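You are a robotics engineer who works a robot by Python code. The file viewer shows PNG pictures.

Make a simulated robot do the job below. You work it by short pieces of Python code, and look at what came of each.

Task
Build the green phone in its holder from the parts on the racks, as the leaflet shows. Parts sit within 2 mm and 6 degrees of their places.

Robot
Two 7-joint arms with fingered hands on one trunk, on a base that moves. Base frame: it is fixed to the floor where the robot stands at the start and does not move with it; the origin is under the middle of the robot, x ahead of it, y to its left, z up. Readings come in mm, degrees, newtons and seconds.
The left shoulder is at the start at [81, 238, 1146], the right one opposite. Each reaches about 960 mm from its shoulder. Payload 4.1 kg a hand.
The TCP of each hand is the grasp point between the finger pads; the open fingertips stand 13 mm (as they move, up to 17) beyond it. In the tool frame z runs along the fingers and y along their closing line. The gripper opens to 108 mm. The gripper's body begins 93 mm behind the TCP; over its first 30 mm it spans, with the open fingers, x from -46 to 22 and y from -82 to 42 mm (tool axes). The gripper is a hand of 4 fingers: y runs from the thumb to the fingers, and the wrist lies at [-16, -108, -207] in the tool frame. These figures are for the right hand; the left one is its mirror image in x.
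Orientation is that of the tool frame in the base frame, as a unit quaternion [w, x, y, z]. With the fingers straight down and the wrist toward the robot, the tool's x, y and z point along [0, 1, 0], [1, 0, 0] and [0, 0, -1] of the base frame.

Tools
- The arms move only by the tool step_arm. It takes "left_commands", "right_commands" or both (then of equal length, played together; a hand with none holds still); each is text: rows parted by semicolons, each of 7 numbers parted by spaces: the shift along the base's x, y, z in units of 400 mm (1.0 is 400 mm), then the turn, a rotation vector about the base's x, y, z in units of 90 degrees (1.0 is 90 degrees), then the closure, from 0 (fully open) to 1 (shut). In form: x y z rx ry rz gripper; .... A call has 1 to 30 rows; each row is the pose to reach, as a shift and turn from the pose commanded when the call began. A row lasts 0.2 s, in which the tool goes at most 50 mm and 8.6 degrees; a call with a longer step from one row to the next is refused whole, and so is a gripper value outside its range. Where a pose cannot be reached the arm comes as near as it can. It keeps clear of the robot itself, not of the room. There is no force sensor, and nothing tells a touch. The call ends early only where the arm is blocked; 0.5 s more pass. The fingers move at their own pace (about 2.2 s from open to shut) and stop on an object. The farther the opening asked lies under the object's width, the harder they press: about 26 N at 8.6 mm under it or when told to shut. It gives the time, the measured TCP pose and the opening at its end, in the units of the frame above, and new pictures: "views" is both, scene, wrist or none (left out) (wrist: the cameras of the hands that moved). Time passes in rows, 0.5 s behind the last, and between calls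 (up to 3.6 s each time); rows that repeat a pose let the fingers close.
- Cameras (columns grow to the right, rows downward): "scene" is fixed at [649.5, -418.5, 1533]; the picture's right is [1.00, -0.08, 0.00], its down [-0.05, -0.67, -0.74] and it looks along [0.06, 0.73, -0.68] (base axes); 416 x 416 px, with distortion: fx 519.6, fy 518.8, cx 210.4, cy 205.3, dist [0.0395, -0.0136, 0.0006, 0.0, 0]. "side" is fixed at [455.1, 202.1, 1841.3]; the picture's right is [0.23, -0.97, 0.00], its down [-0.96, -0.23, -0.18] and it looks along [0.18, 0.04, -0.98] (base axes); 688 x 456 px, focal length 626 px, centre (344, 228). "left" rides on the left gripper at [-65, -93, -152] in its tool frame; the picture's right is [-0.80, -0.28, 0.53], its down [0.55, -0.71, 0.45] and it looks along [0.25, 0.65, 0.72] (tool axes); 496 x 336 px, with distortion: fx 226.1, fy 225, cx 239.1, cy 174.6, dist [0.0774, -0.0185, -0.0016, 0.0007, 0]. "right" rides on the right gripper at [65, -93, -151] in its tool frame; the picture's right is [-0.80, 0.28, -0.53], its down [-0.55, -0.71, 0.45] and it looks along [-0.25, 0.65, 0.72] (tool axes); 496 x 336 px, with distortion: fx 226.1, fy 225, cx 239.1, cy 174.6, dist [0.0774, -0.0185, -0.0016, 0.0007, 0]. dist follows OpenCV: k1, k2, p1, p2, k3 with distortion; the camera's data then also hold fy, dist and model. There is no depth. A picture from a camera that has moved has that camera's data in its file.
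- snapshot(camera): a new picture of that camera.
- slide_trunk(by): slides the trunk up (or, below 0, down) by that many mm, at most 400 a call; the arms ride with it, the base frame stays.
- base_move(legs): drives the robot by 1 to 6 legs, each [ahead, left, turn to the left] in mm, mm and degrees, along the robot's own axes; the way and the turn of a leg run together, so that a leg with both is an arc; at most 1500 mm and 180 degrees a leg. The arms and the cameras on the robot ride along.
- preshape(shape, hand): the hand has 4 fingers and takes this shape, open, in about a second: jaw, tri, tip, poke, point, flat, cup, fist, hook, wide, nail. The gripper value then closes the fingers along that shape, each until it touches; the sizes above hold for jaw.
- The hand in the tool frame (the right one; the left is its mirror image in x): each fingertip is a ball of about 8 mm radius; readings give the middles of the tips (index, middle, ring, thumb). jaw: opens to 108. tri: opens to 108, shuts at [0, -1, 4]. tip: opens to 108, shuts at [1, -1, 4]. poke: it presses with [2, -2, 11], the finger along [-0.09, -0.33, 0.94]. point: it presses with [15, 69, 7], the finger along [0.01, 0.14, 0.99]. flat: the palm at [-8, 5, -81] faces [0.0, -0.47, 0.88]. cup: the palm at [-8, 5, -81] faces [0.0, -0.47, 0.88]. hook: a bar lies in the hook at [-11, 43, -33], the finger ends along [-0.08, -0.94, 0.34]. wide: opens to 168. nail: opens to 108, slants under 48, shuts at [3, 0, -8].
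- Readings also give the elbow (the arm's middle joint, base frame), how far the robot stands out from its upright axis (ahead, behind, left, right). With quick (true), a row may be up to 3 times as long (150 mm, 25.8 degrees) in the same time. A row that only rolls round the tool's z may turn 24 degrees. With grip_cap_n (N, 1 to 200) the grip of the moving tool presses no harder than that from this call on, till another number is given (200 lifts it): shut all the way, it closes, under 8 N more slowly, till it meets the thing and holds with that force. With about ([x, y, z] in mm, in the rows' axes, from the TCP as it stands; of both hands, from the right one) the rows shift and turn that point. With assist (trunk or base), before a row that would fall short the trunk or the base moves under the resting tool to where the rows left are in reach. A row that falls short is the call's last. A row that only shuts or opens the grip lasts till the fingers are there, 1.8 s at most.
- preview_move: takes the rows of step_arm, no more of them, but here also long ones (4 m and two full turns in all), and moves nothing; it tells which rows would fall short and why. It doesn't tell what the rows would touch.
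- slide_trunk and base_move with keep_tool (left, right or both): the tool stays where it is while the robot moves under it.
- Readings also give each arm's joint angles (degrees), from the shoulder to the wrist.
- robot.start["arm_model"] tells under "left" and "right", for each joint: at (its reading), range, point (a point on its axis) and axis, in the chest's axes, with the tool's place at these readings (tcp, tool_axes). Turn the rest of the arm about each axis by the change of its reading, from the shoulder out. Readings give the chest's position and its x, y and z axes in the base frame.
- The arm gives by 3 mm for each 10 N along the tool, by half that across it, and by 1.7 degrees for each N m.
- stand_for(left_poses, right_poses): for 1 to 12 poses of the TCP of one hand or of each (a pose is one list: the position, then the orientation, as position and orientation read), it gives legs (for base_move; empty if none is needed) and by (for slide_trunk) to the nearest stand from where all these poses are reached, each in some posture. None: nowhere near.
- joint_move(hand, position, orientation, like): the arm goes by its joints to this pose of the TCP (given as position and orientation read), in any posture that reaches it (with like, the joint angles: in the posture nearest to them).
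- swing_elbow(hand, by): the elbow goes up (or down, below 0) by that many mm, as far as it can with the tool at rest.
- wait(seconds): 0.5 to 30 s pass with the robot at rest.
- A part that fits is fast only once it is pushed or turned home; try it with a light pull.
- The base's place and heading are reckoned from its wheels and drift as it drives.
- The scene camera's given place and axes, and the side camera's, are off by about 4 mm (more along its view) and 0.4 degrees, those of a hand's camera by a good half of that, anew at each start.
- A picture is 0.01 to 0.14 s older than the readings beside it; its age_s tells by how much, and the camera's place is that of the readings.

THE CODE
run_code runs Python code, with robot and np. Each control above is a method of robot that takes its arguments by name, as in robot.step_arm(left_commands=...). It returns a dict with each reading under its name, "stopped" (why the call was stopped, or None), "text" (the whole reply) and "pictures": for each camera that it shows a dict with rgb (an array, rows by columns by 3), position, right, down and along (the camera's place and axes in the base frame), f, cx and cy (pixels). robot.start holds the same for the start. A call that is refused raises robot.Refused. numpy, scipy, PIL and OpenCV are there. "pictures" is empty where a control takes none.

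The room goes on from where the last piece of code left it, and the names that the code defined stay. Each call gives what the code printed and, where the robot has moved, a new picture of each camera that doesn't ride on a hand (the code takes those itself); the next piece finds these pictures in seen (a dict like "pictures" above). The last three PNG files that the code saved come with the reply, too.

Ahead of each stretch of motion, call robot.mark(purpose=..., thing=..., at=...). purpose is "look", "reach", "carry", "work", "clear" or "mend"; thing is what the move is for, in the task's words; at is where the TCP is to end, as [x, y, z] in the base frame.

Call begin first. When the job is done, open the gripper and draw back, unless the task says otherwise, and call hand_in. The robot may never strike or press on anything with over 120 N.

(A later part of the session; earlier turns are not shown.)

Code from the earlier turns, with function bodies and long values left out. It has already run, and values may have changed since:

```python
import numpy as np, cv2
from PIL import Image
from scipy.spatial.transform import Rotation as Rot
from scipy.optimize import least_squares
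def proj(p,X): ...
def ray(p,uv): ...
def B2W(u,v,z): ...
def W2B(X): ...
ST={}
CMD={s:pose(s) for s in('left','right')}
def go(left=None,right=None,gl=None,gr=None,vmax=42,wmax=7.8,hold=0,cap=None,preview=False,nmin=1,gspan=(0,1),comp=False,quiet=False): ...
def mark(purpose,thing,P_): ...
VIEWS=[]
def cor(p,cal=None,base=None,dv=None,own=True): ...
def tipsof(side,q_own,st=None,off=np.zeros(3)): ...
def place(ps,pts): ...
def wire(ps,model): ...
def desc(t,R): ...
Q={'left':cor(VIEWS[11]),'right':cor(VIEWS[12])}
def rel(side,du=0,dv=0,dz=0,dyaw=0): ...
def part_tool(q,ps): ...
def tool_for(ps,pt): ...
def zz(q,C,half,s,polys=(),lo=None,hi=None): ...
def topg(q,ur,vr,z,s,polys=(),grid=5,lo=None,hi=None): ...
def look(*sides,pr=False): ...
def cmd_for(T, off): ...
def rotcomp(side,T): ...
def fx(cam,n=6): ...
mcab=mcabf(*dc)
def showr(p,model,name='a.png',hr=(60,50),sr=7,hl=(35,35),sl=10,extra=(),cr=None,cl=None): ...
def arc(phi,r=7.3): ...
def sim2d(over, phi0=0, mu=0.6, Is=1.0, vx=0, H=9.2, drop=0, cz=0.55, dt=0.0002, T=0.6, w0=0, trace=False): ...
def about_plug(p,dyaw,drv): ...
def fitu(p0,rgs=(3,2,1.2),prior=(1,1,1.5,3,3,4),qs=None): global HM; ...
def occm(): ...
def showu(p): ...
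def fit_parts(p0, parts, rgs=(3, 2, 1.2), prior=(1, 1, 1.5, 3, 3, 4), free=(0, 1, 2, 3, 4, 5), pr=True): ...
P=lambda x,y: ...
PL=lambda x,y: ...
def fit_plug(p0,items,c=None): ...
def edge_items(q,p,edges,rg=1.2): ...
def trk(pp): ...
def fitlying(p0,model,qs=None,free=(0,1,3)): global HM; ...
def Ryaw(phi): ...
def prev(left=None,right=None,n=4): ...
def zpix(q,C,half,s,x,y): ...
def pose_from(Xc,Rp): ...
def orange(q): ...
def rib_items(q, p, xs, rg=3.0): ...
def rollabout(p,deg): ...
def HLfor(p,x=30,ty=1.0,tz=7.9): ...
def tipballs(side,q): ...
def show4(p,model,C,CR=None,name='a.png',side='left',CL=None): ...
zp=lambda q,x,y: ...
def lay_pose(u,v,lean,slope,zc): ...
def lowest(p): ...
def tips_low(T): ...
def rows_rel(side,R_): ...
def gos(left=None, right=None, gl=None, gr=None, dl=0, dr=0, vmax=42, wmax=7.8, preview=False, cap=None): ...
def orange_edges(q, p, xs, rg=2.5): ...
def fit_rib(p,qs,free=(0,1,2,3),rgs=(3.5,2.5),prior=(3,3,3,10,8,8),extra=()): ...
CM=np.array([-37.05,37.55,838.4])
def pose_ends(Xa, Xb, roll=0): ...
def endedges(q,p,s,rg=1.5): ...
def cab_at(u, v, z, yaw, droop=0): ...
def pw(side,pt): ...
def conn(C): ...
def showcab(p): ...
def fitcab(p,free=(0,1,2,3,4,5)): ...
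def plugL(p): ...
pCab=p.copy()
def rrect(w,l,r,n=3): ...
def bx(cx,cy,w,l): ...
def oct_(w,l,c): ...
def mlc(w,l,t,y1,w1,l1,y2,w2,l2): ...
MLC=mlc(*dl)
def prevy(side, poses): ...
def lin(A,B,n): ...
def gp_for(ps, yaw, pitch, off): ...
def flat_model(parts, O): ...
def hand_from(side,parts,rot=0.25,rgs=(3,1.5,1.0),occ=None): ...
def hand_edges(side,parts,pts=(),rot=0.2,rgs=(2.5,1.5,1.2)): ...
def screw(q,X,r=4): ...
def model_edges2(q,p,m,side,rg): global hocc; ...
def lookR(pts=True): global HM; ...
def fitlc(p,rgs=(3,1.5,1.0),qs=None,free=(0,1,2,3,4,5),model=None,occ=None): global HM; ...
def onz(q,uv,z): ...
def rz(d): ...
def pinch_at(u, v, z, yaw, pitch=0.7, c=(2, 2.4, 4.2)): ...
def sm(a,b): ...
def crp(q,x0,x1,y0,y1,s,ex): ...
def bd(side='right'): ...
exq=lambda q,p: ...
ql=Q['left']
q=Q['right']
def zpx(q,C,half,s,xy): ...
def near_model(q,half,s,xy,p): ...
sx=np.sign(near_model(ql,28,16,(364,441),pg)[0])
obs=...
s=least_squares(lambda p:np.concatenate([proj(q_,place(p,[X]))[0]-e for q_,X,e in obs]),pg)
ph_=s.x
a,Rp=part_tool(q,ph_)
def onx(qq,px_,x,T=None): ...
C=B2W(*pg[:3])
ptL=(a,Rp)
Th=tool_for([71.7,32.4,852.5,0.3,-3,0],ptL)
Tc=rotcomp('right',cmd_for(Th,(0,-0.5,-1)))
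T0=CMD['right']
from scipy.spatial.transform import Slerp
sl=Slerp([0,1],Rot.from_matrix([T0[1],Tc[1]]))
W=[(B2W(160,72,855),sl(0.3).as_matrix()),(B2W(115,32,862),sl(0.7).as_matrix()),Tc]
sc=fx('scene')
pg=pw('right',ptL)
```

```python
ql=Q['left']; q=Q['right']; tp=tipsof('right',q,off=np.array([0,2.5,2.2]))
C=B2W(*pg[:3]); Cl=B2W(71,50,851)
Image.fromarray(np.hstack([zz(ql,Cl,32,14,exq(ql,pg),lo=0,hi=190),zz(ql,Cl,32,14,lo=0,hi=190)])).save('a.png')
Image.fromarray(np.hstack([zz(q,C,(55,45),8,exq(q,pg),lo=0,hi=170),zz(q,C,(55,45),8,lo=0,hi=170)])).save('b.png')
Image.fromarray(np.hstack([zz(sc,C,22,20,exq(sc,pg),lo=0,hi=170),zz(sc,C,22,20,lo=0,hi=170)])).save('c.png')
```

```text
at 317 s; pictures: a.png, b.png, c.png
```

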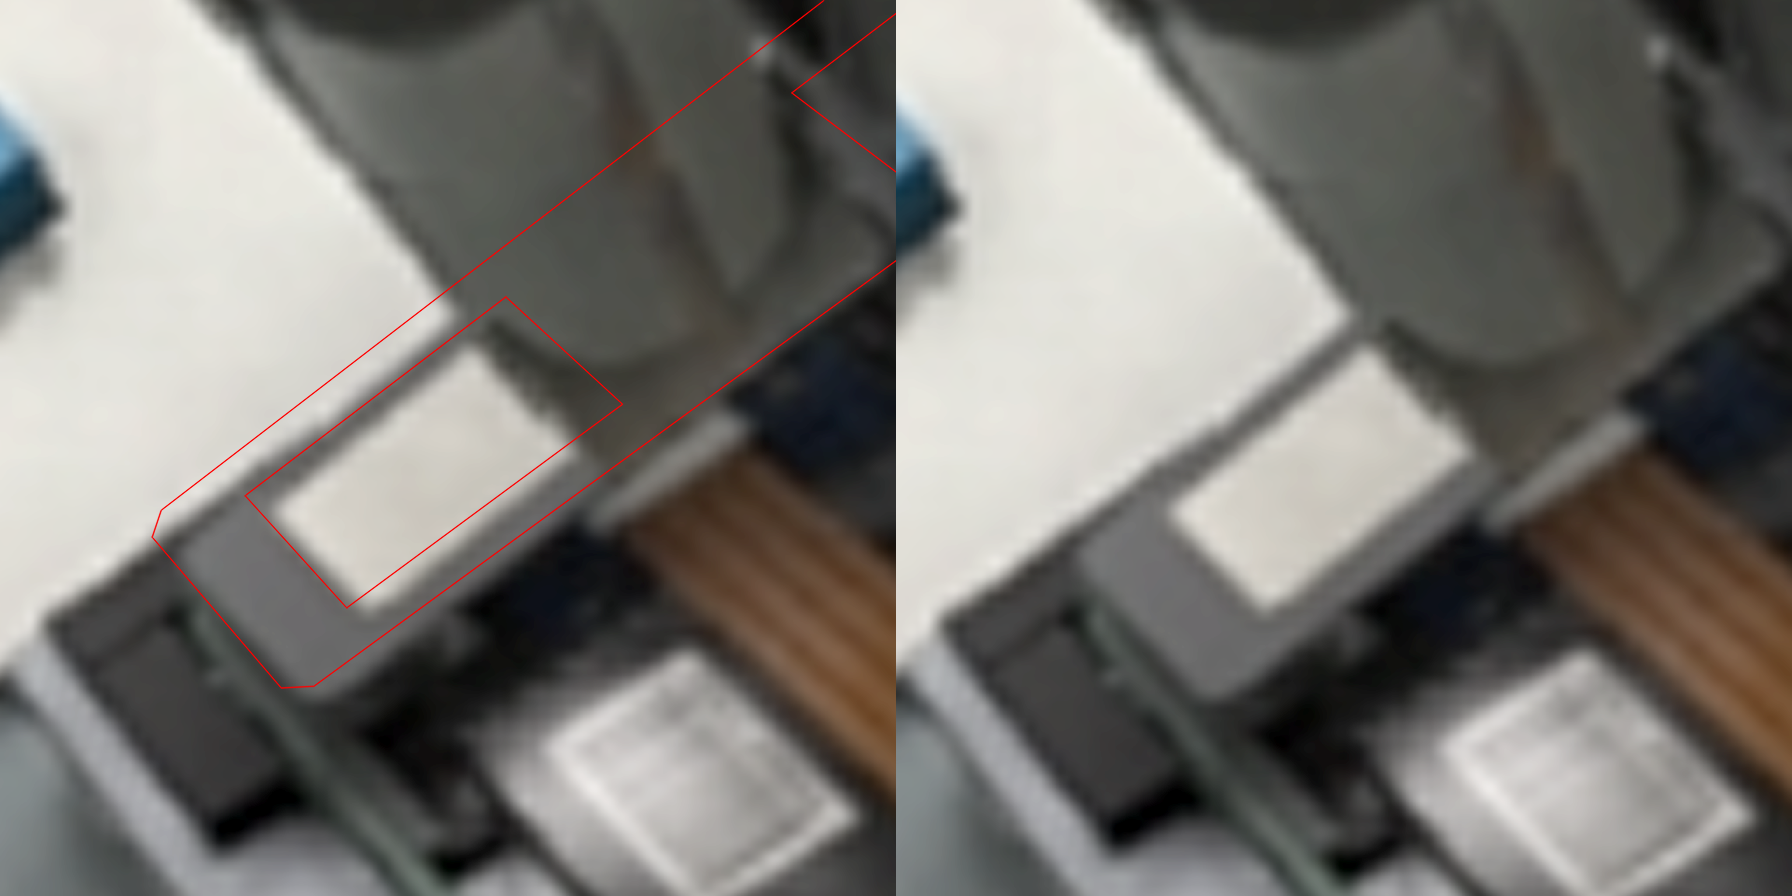

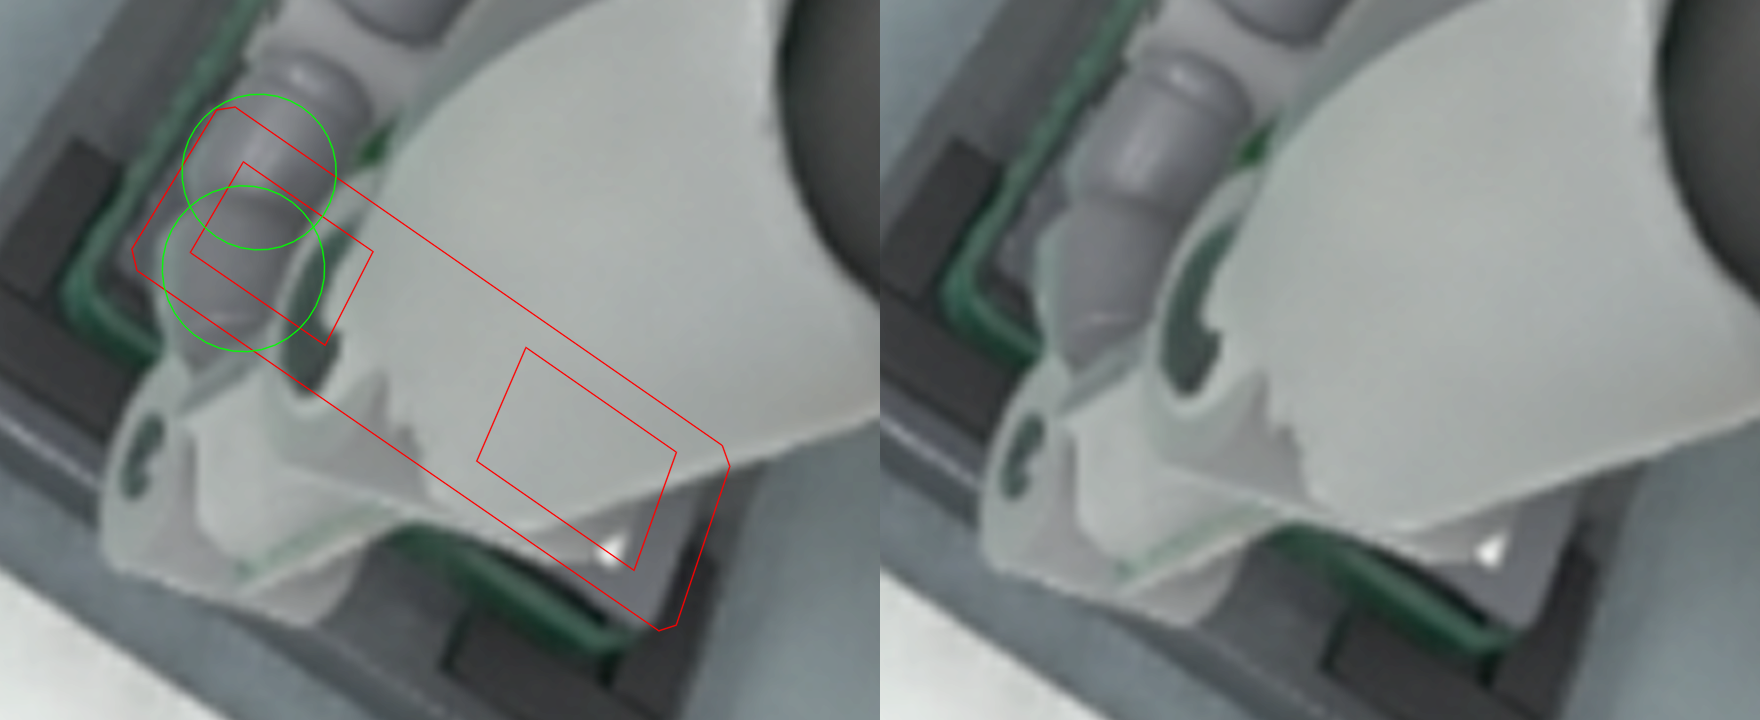

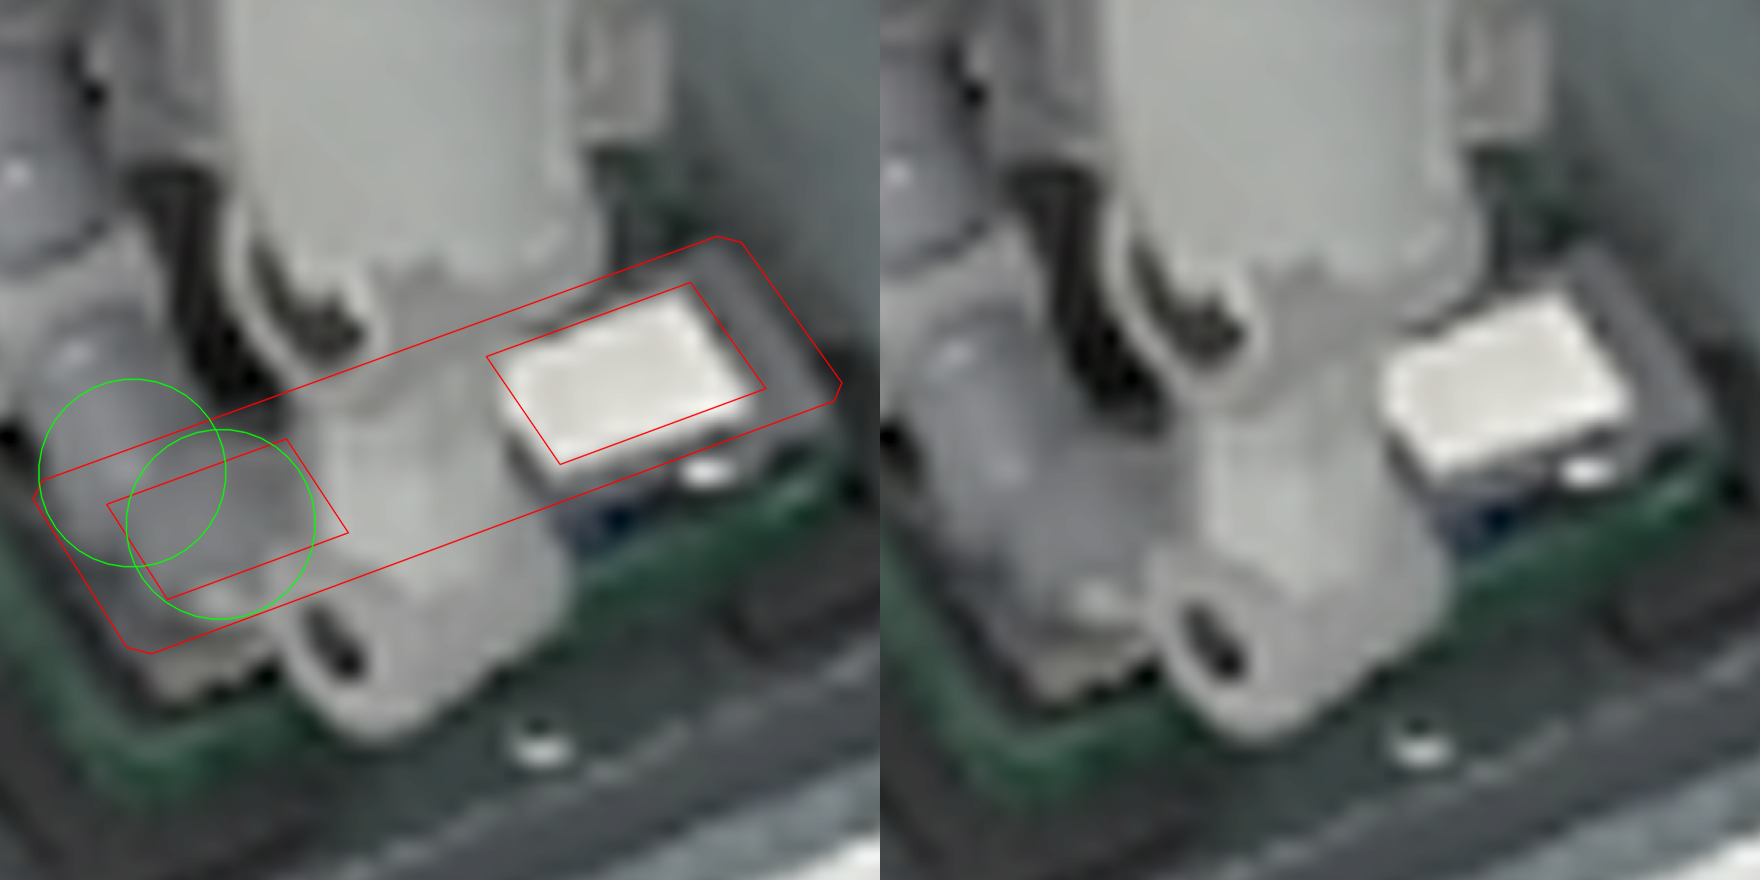

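```python
def ptfit(obs,p0,w=None):
    s=least_squares(lambda p:np.concatenate([proj(q_,place(p,[X]))[0]-e for q_,X,e in obs]),p0); print(s.x.round(2),s.fun.round(2)); return s.x
obs=[(ql,(7.08,28.23,0),zpx(ql,Cl,32,14,(267,512))),(ql,(-7.08,28.23,0),zpx(ql,Cl,32,14,(368,622))),
     (ql,(10.4,33.9,0),zpx(ql,Cl,32,14,(178,550))),(ql,(-10.4,33.9,-0.3),zpx(ql,Cl,32,14,(315,702))),
     (q,(10.4,33.9,-0.3),zpx(q,C,(55,45),8,(640,628))),(q,(7.08,28.23,0),zpx(q,C,(55,45),8,(616,570))),(q,(10.4,-33.9,0),zpx(q,C,(55,45),8,(122,255))),
     (sc,(7.08,28.23,0),zpx(sc,C,22,20,(757,408))),(sc,(-7.08,28.23,0),zpx(sc,C,22,20,(680,288))),(sc,(7.08,8.04,0),zpx(sc,C,22,20,(552,480)))]
ph_=ptfit(obs,pg)
# edges
def seg_items(q,p,segs,rg=1.5): return [(q,E,e) for _,E,e in edge_items(q,p,[(np.array(a,float),np.array(b,float)) for a,b in segs],rg)]
def edgefit(p0,spec,pts=(),prior=(2,2,2,4,4,4),rgs=(1.5,1.2),pr=True):
    p=np.array(p0,float)
    for rg in rgs:
        E=sum([seg_items(q_,p,segs,rg) for q_,segs in spec],[])
        def res(x):
            r=[]
            for q_,X,e in E:
                uv=proj(q_,place(x,X)); d=uv[1]-uv[0]; d/=np.linalg.norm(d); r.append(((e-uv[0])@[d[1],-d[0]])/0.25)
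            for q_,X,e in pts: r+=list((proj(q_,place(x,[X]))[0]-e)/0.6)
            return np.r_[r,(x-p0)/np.array(prior)]
        s=least_squares(res,p,loss='soft_l1'); p=s.x
    if pr: print(p.round(2),'sd',np.sqrt(np.diag(np.linalg.inv(s.jac.T@s.jac))).round(2),'res',s.fun[:-6].round(1).tolist())
    return p
lab=[((7.08,27,0),(7.08,20,0)),((7.08,20,0),(7.08,13,0)),((-7.08,27,0),(-7.08,20,0)),((-7.08,20,0),(-7.08,13,0)),((-6,28.23,0),(0,28.23,0)),((0,28.23,0),(6,28.23,0))]
spec=[(ql,lab+[((-8,34.54,0),(8,34.54,0)),((-11,31,-0.8),(-11,20,-0.8)),((11,22,0),(11,13,0))]),(sc,lab+[((-4,8.04,0),(4,8.04,0))]),
      (q,[((8,34.54,0),(-6,34.54,0)),((11,31,-0.5),(11,22,-0.5)),((8,-34.54,0),(0,-34.54,0)),((0,-34.54,0),(-8,-34.54,0))])]
ph2=edgefit(ph_,spec,obs[4:7])
a,Rp=part_tool(q,ph2); print(a.round(2),[(a+Rp@[x,-27,0]).round(2) for x in(-11,0,11)])
print([W2B(x).round(1) for x in place(ph2,[(11,34.5,0),(-11,34.5,0),(-11,-34.5,0),(11,-34.5,0)])])
Image.fromarray(np.hstack([zz(ql,Cl,30,12,exq(ql,ph2),lo=0,hi=190),zz(q,C,(55,45),8,exq(q,ph2),lo=0,hi=170)])).save('a.png')
```

```text
[ 71.3  32.4 850.7  -0.1  -4.5   5. ] [ 0.2  0.3 -0.3 -0.2  0.2 -0.3 -0.   0.   0.5 -0.  -0.2 -0.3  0.2  0.1 -0.   0.2  0.1  0.5 -0.1  0.2]
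[ 71.5  32.2 851.4  -0.1  -5.2   5.4] sd [0.2 0.1 0.4 0.6 0.9 1. ] res [0.1, 0.9, -0.8, -0.3, -0.8, -0.3, 0.2, 0.2, -0.7, -0.5, -0.7, -1.0, 0.0, -0.1, 0.4, 0.7, 0.1, 0.8, 0.7, -3.3, 0.5, -0.1, -0.5, -0.5, 0.6, -0.3]
[-24.6   4.5  -0.1] [array([ 0.9, 18.7, -0.2]), array([2.1, 8.1, 2.4]), array([ 3.3, -2.5,  5. ])]
[array([ 82.3,  66.5, 847.3]), array([ 60.4,  66.7, 849.3]), array([ 60.6,  -2.1, 855.6]), array([ 82.5,  -2.2, 853.5])]
at 317 s; pictures: a.png
```

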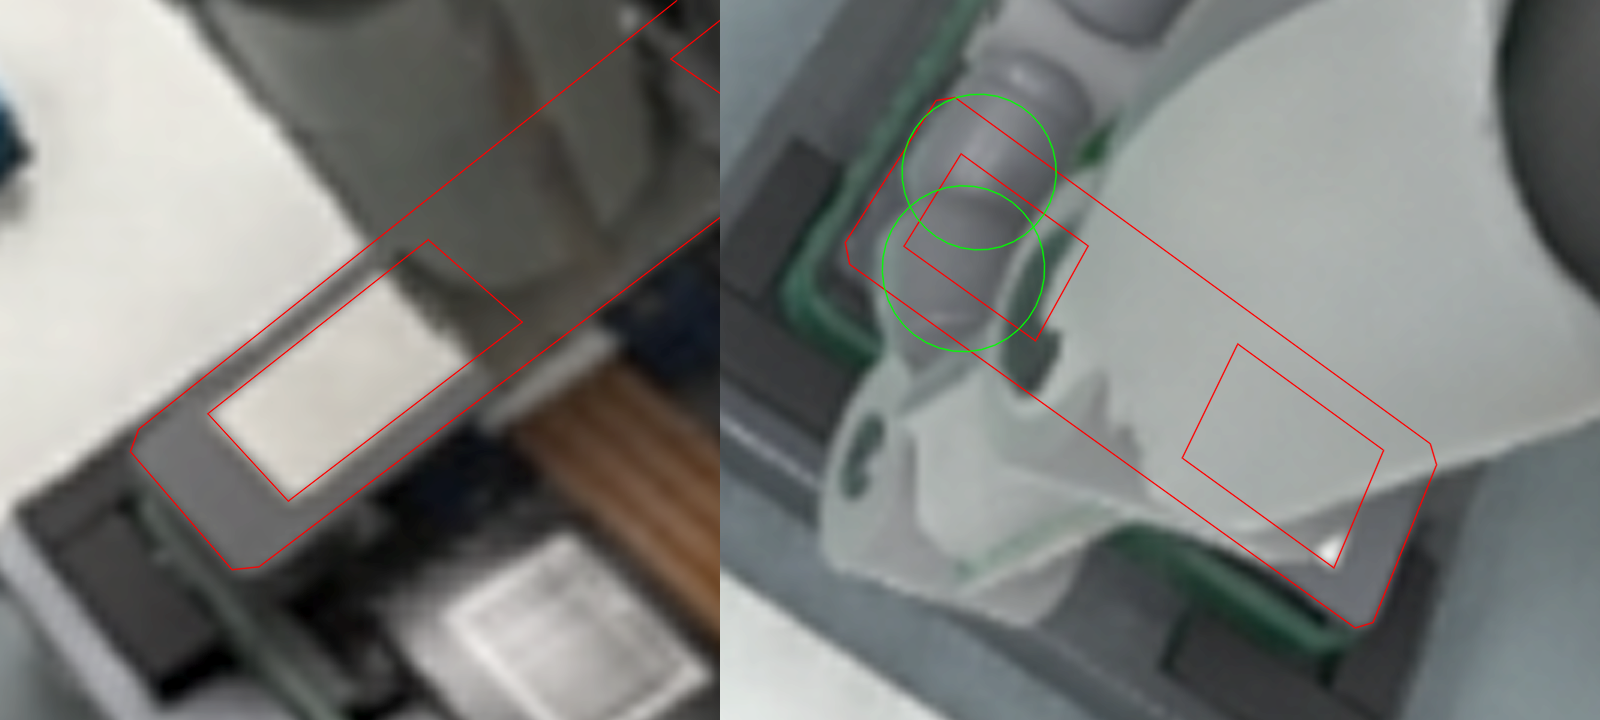

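```python
phm=(ph_+ph2)/2; ptL=part_tool(q,phm)
def toward(side,pt,ps):   # command that brings the held part to pose ps, with the present errors carried over
    T=tool_for(ps,pt); t,R=Q[side]['tool']; return (CMD[side][0]+T[0]-t, CMD[side][1]@R.T@T[1])
Tc=toward('right',ptL,[71.4,31.8,844.3,0.3,-3,2]); print(desc(*Tc))
r=go(right=[Tc],nmin=4,quiet=True); print(ST['stopped'],bd())
look('left','right'); sc=fx('scene')
def lcshow(p,name='a.png'):
    ql=Q['left']; q=Q['right']
    Image.fromarray(np.hstack([zz(ql,B2W(71,50,843),30,12,wire(p,MLC),lo=0,hi=190),zz(q,B2W(72,32,843),(55,45),8,wire(p,MLC),lo=0,hi=170)])).save(name)
def lcfit(p,prior=(1,1,1,2,2,3)):
    ql=Q['left']; q=Q['right']
    spec=[(ql,lab+[((-8,34.54,0),(8,34.54,0)),((-11,31,-0.8),(-11,20,-0.8))]),(sc,lab),
      (q,[((8,34.54,0),(-6,34.54,0)),((11,31,-0.5),(11,22,-0.5)),((8,-34.54,0),(0,-34.54,0)),((0,-34.54,0),(-8,-34.54,0))])]
    p=edgefit(p,spec,prior=prior); print([W2B(x).round(1).tolist() for x in place(p,[(11,34.5,0),(-11,34.5,0),(-11,-34.5,0),(11,-34.5,0)])]); return p
pg=pw('right',ptL); print(pg.round(2)); p1=lcfit(pg); lcshow(p1)
```

```text
[78.74, 8.15, 850.75] yaw 98.87 tilt -8.43 -11.93
None (12.32, 0.0, [3.3, 7.0, -6.9], [2.3, -5.1, -9.0], [75.5, 6.2, 851.3])
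#362 left [3.47, 158.27, 875.35] yaw -89.57 tilt 0.20 0.22 | true-cmd [-1.53, -1.73, 1.35] open 18.8 [-8.7, 17.4, 4.2] [1.1, -18.6, 3.2] [n 19 med 0.05 sd 0.34 ph [0.4, -0.15, 0.05]]
#363 right [78.1, 7.46, 851.36] yaw 98.63 tilt -8.38 -11.54 | true-cmd [-0.64, -0.69, 0.61] open 0.0 [3.3, 7.0, -6.9] [2.3, -5.1, -9.0] [n 32 med 0.11 sd 0.28 ph [0.4, -0.15, 0.05]]
[ 70.8  30.9 846.1   0.2  -2.8   2. ]
[ 70.5  30.8 846.7  -0.1  -4.3   1.7] sd [0.4 0.1 0.4 1.1 1.  1.1] res [-0.0, 0.1, -0.6, 0.3, -0.8, 0.1, 0.2, 0.1, -0.3, -0.1, -0.0, 0.2, -0.0, 0.5, 0.3, 0.1, 0.7, -3.3]
[[81.5, 65.2, 843.8], [59.6, 65.2, 844.4], [59.5, -3.6, 849.6], [81.5, -3.7, 848.9]]
at 318 s; pictures: scene, side, a.png
```

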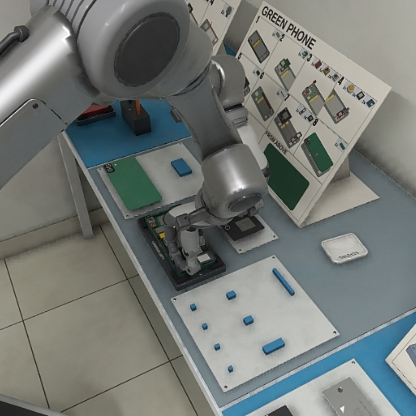

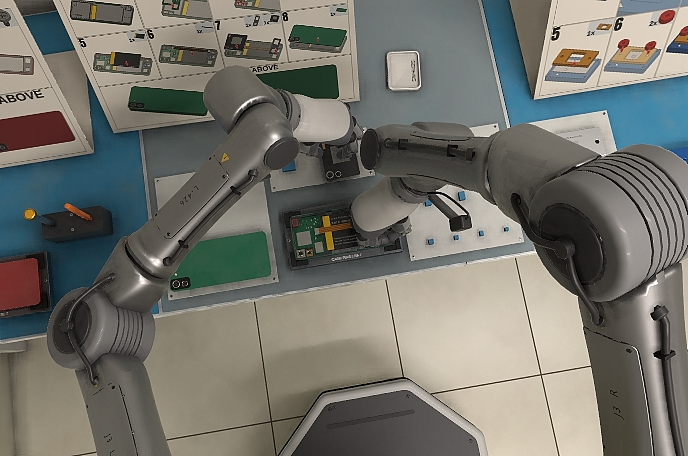

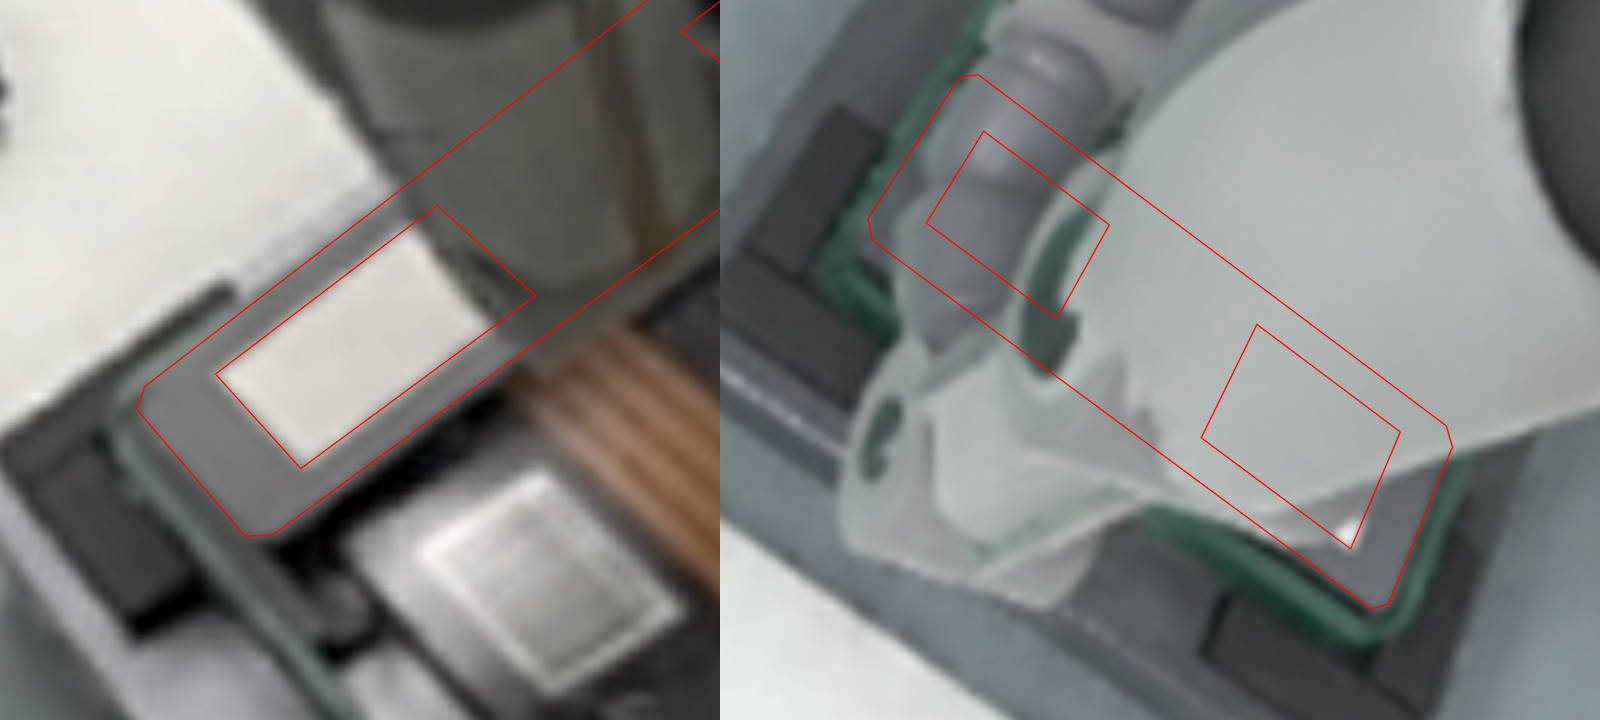

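```python
r=go(right=[rel('right',1.0,1.4,-2.6)],nmin=3,quiet=True); print(ST['stopped'],bd())
look('left','right'); sc=fx('scene')
pg=pw('right',ptL); print(pg.round(2)); p1=lcfit(pg,prior=(1,1,0.5,1,1,2)); lcshow(p1)
```

```text
None (12.32, 0.0, [3.3, 7.0, -6.9], [2.3, -5.1, -9.0], [76.0, 7.7, 848.6])
#364 left [3.57, 158.19, 875.46] yaw -89.57 tilt 0.22 0.20 | true-cmd [-1.43, -1.81, 1.46] open 18.8 [-8.7, 17.4, 4.2] [1.1, -18.6, 3.2] [n 19 med 0.03 sd 0.34 ph [0.4, -0.15, 0.05]]
#365 right [78.92, 9.04, 848.35] yaw 98.65 tilt -8.30 -11.64 | true-cmd [-0.81, -0.51, 0.2] open 0.0 [3.3, 7.0, -6.9] [2.3, -5.1, -9.0] [n 34 med 0.09 sd 0.28 ph [0.4, -0.15, 0.05]]
[ 71.6  32.5 843.1   0.3  -2.8   1.9]
[ 71.4  32.1 844.3   0.8  -2.4   2.3] sd [0.4 0.1 0.3 0.9 0.8 1.1] res [0.1, 0.0, -0.4, 0.3, -0.8, -0.4, 3.2, 0.9, -0.0, 0.1, 0.3, -0.0, 0.1, 0.2, 0.6, -0.9, -0.3]
[[81.8, 66.7, 842.4], [59.9, 66.4, 843.4], [60.9, -2.5, 846.2], [82.9, -2.2, 845.3]]
at 319 s; pictures: scene, side, a.png
```

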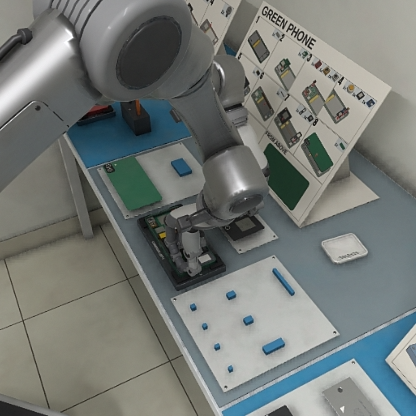

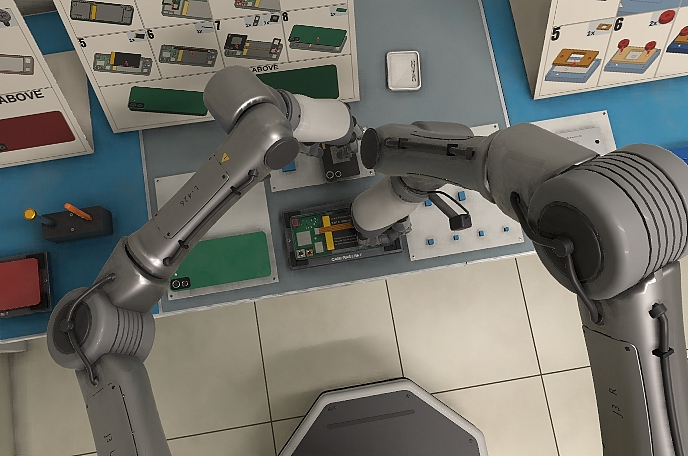

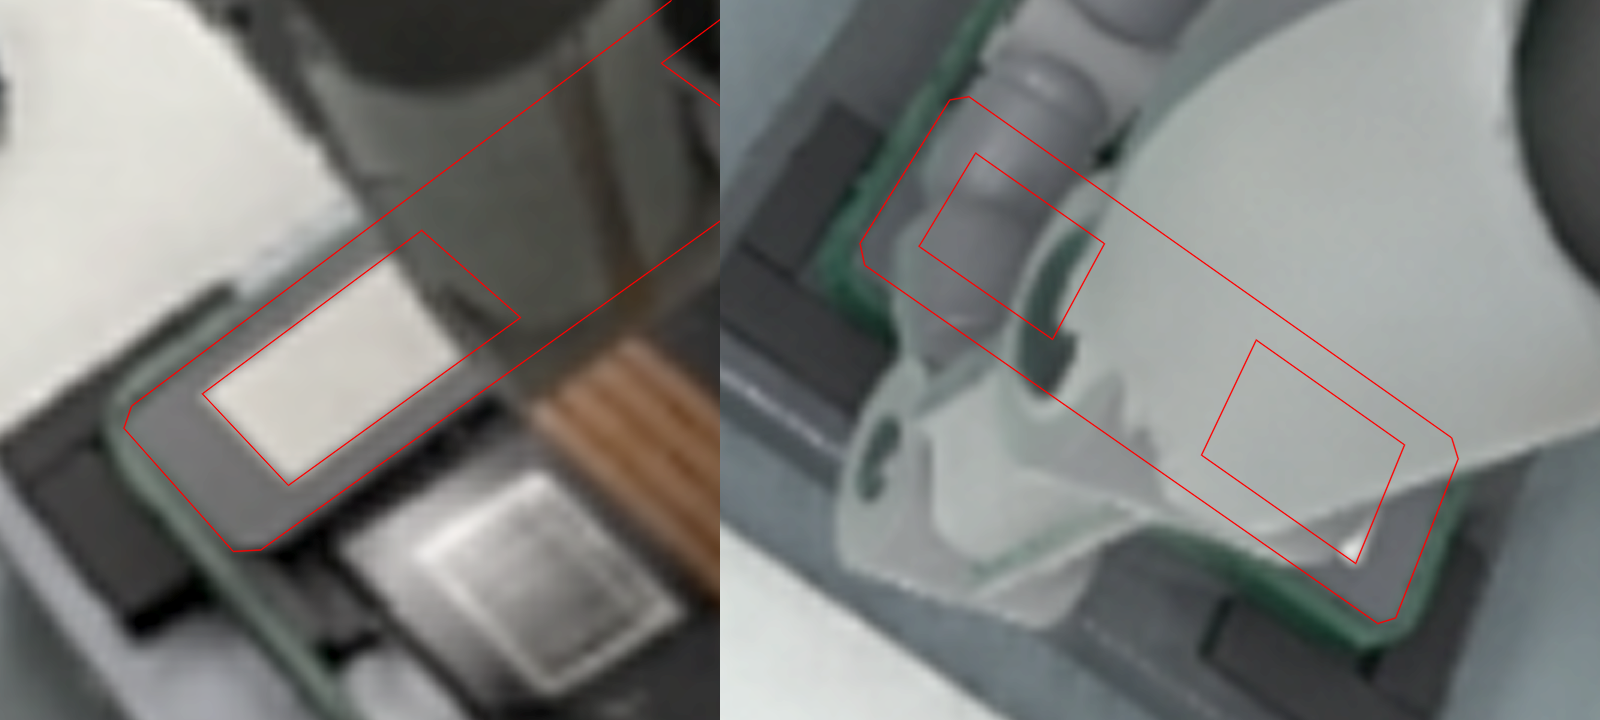

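```python
ql=Q['left']; q=Q['right']
rim=[(np.array([B2W(40,67.3,842.5),B2W(83.4,67.5,842.5),B2W(83.8,-2.5,842.5),B2W(40,-2.7,842.5)]),(0,255,255))]
Image.fromarray(np.hstack([zz(ql,B2W(72,63,842.5),18,18,lo=10,hi=150),zz(q,B2W(78,62,842.5),18,18,lo=10,hi=150),zz(q,B2W(76,0,843.5),18,18,lo=10,hi=150)])).save('a.png')
Image.fromarray(np.hstack([zz(ql,B2W(72,63,842.5),18,18,wire(p1,MLC)+rim,lo=10,hi=150),zz(q,B2W(78,62,842.5),18,18,wire(p1,MLC)+rim,lo=10,hi=150),zz(q,B2W(76,0,843.5),18,18,wire(p1,MLC)+rim,lo=10,hi=150)])).save('b.png')
```

```text
at 319 s; pictures: a.png, b.png
```

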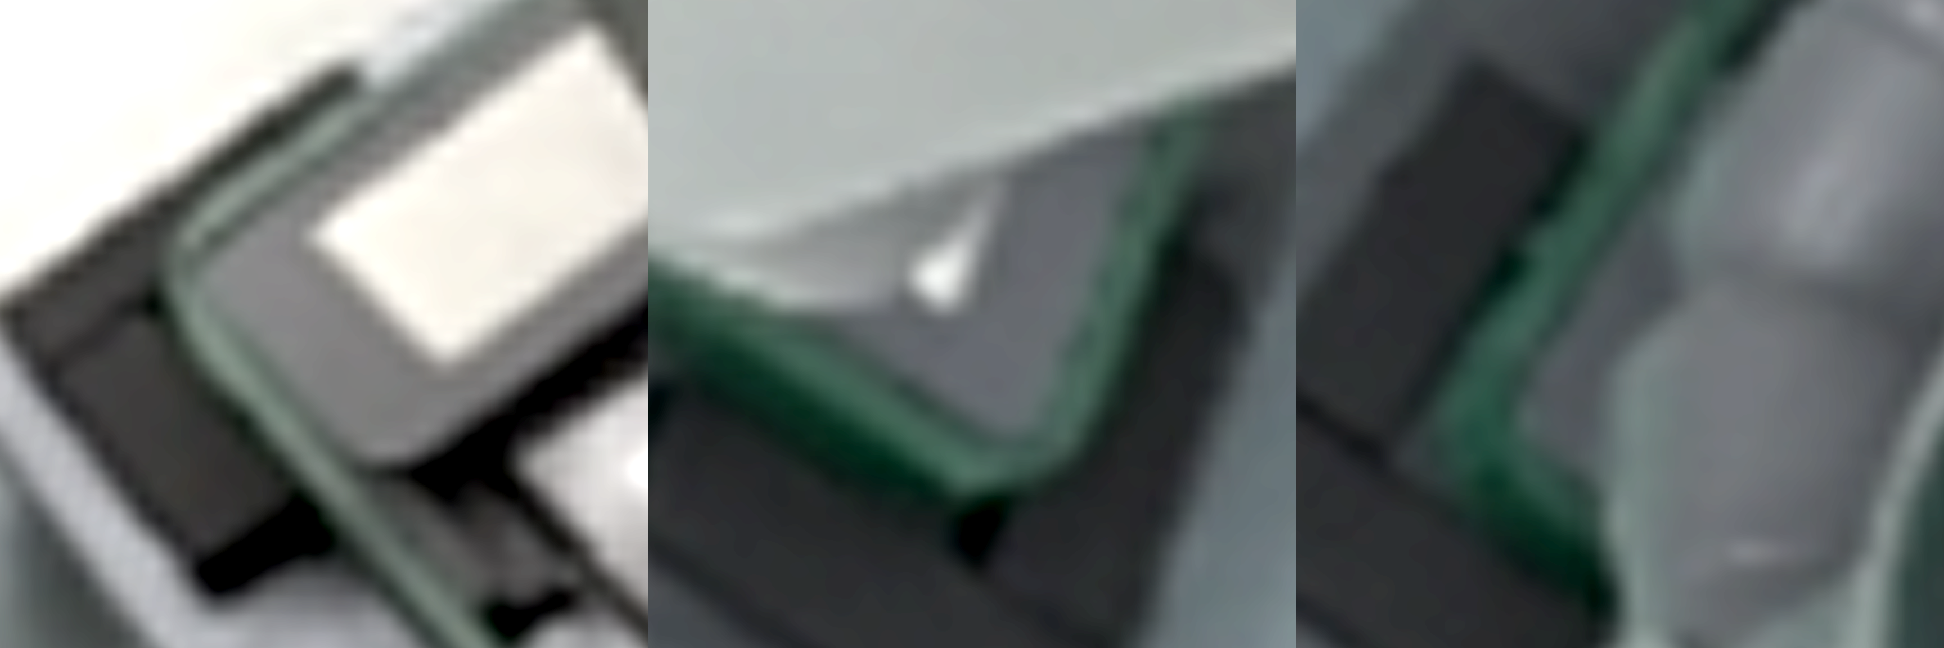

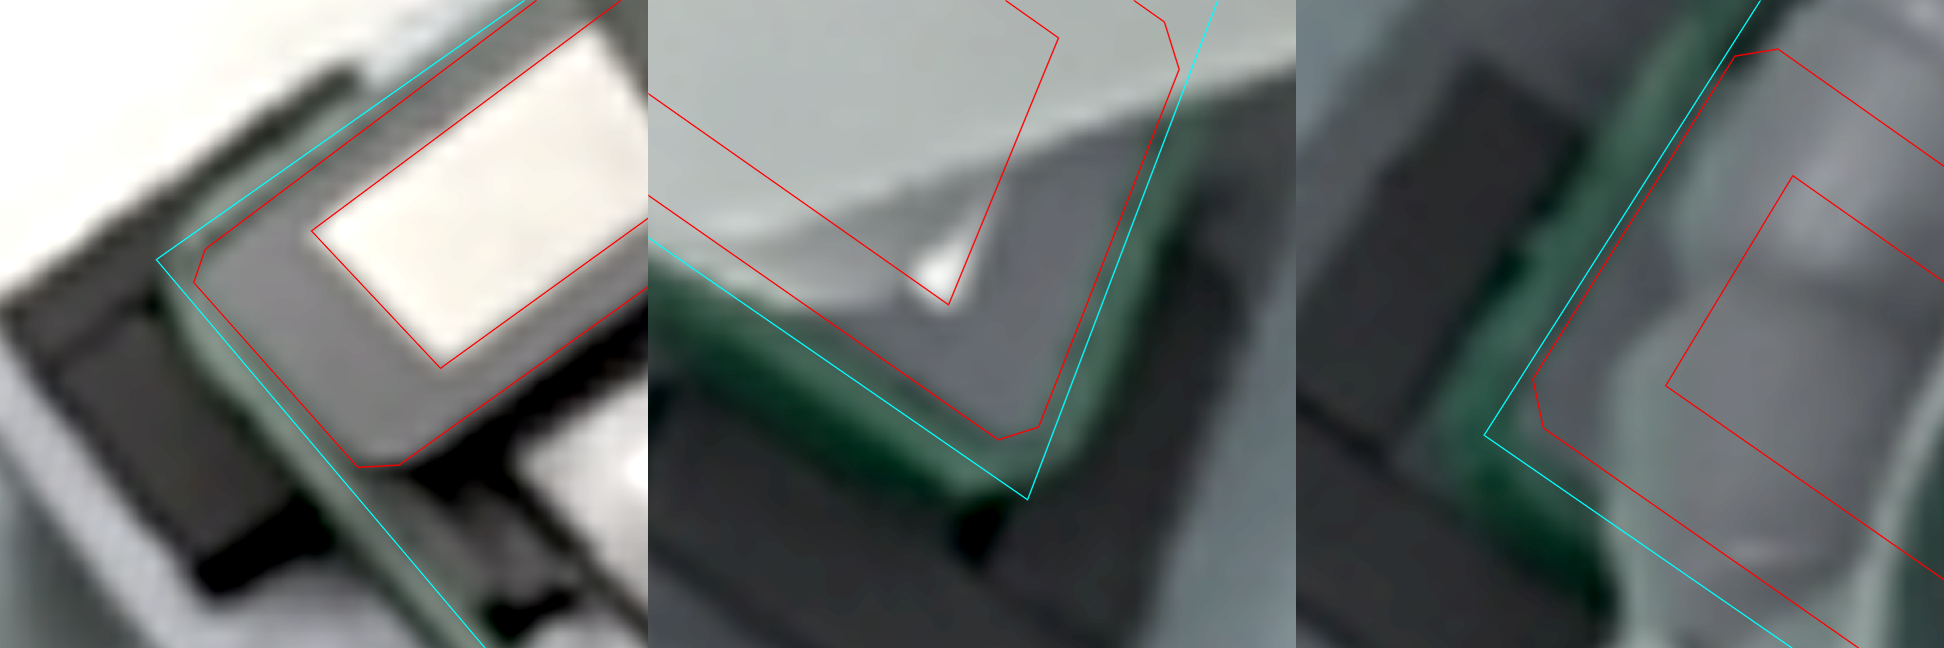

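```python
mark('clear','lower cover',CMD['right'])
rows_rel('right',[(0,0,0,g) for g in (0.98,0.96,0.94,0.92)]); print(bd())
look('left','right'); sc=fx('scene')
p2=lcfit(p1,prior=(2,1,1,2,2,4)); lcshow(p2)
```

```text
(25.78, 9.4, [1.8, 13.0, -7.2], [0.7, -12.7, -8.9], [76.5, 7.6, 848.7])
#366 left [3.48, 158.38, 875.36] yaw -89.55 tilt 0.19 0.20 | true-cmd [-1.52, -1.62, 1.36] open 18.8 [-8.7, 17.4, 4.2] [1.1, -18.6, 3.2] [n 19 med 0.02 sd 0.34 ph [0.4, -0.15, 0.05]]
#367 right [79.34, 9.07, 848.35] yaw 98.64 tilt -8.29 -11.65 | true-cmd [-0.4, -0.48, 0.2] open 9.4 [1.8, 13.0, -7.2] [0.7, -12.7, -8.9] [n 32 med 0.10 sd 0.28 ph [0.4, -0.15, 0.05]]
[ 72.5  31.7 844.1   5.1  -2.1   7.8] sd [1.  0.1 0.6 2.2 1.3 3.1] res [0.6, -1.7, 5.6, 5.6, 1.7, 0.5, -0.5, -2.4, 4.1, -1.4, 0.7, 0.2, 0.6, 0.6, -0.9, 1.2]
[[80.2, 67.0, 841.8], [58.5, 65.1, 844.8], [64.7, -3.6, 846.5], [86.4, -1.7, 843.4]]
at 321 s; pictures: scene, side, a.png
```

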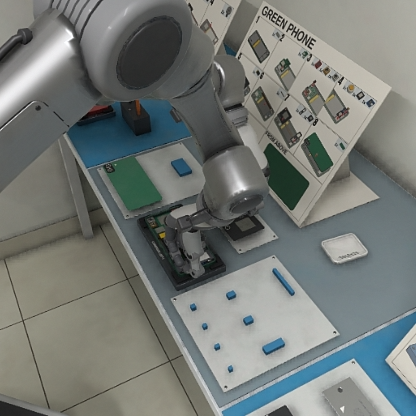

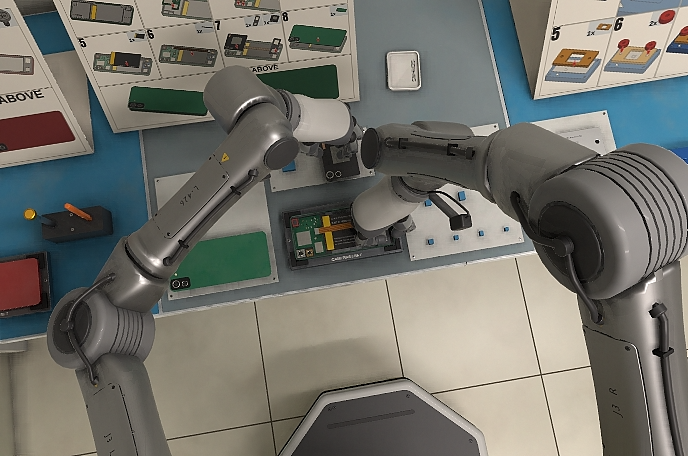

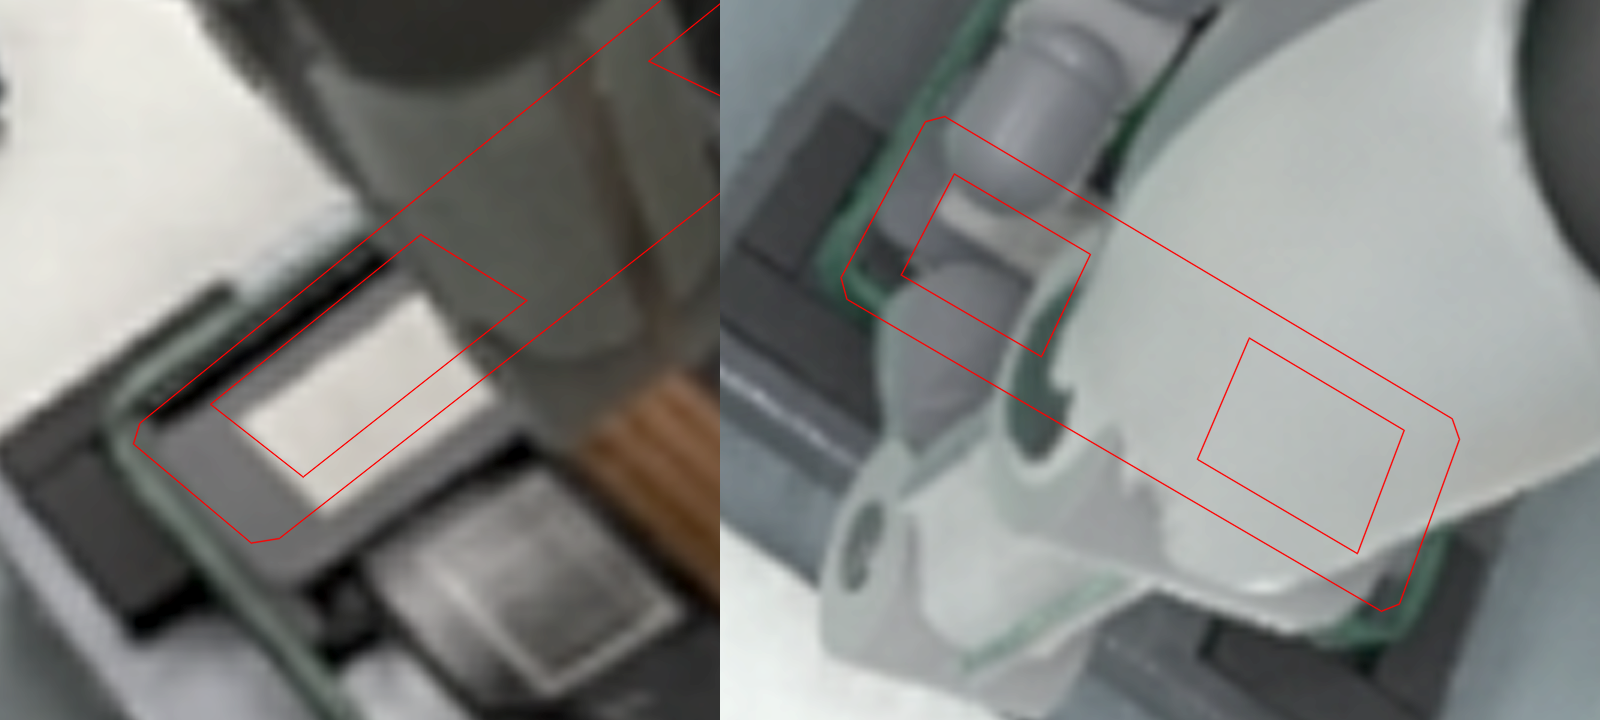

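```python
ql=Q['left']; q=Q['right']
g=p1.copy(); g[0]-=5.5; g[2]-=0.8
grey=[((6.07,-28,0),(6.07,-20,0)),((-5,-29.11,0),(5,-29.11,0))]
def lcfit(p,prior=(1,1,1,2,2,3),rgs=(2,1.5,1.2)):
    ql=Q['left']; q=Q['right']
    spec=[(ql,lab+[((-8,34.54,0),(8,34.54,0)),((11,31,0),(11,16,0))]),(sc,lab),
      (q,grey+[((8,-34.54,0),(0,-34.54,0)),((0,-34.54,0),(-8,-34.54,0)),((11,-32,0),(11,-27,0))])]
    p=edgefit(p,spec,prior=prior,rgs=rgs); print([W2B(x).round(1).tolist() for x in place(p,[(11,34.5,0),(-11,34.5,0),(-11,-34.5,0),(11,-34.5,0)])]); return p
p2=lcfit(g,prior=(2,1,1,2,2,4)); lcshow(p2)
print(pCab)
```

```text
[ 66.6  31.6 843.5   1.   -0.8   2.7] sd [0.2 0.1 0.4 0.5 1.2 1.2] res [-0.2, -0.4, 0.3, 0.1, -0.0, -0.0, 0.1, -0.1, -0.6, 1.3, 0.4, 0.5, 0.1, 0.2, 1.0, -0.1]
[[77.0, 66.3, 842.6], [55.0, 65.9, 843.6], [56.2, -3.1, 844.5], [78.2, -2.7, 843.4]]
[ 16.1  38.  840.9   0.9   1.5   0. ]
at 321 s; pictures: a.png
```

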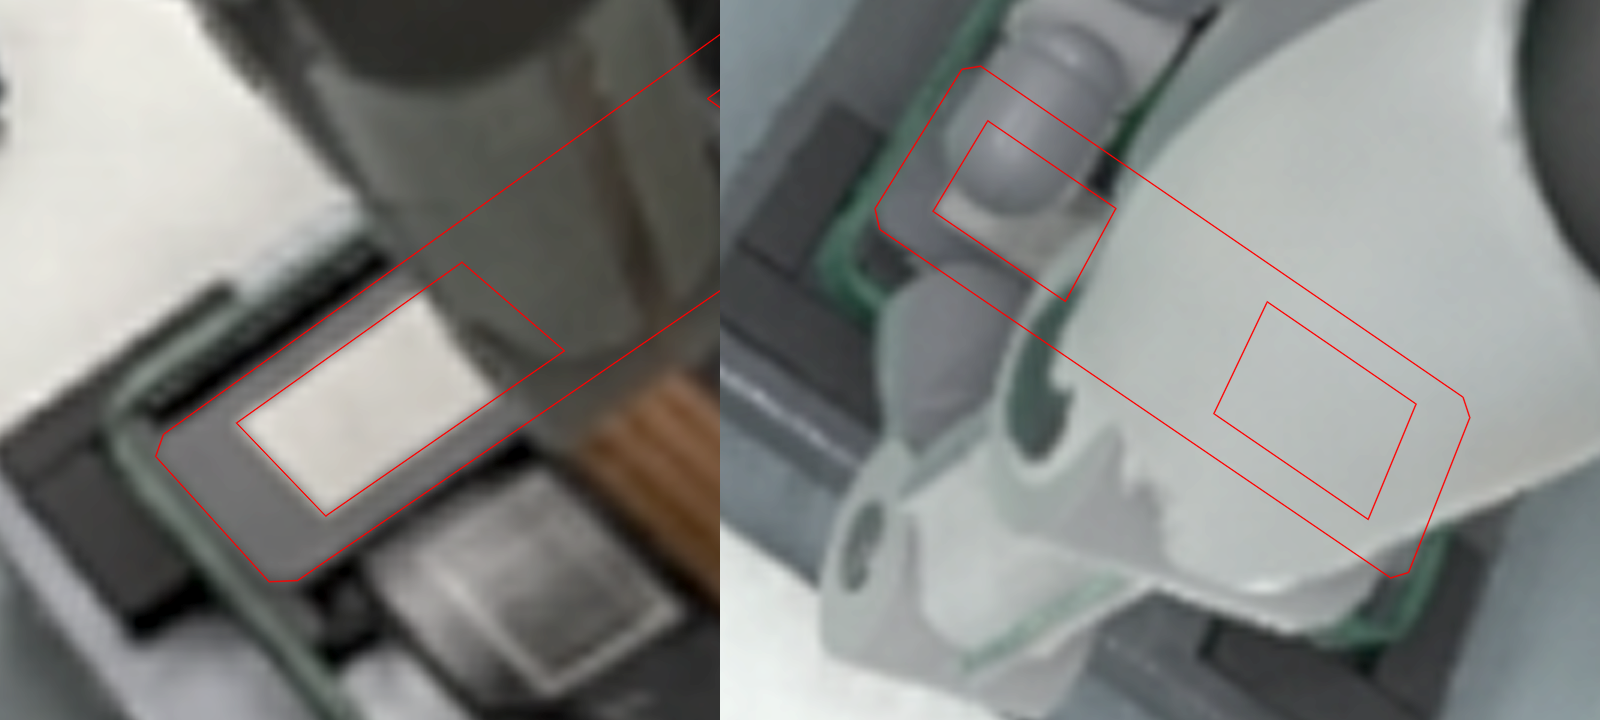

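```python
def cmpv(ids,C,half,s,name,lo=0,hi=200):
    Image.fromarray(np.hstack([zz(cor(VIEWS[i]),C,half,s,wire(pCab,mcab)+conn(CM) if False else (),lo=lo,hi=hi) for i in ids])).save(name)
qa=cor(VIEWS[358]); qb=Q['left']
Image.fromarray(np.hstack([topg(qa,(-50,70),(20,56),841,7.5,grid=10),topg(qb,(-50,70),(20,56),841,7.5,grid=10)])).save('a.png')
```

```text
at 321 s; pictures: a.png
```

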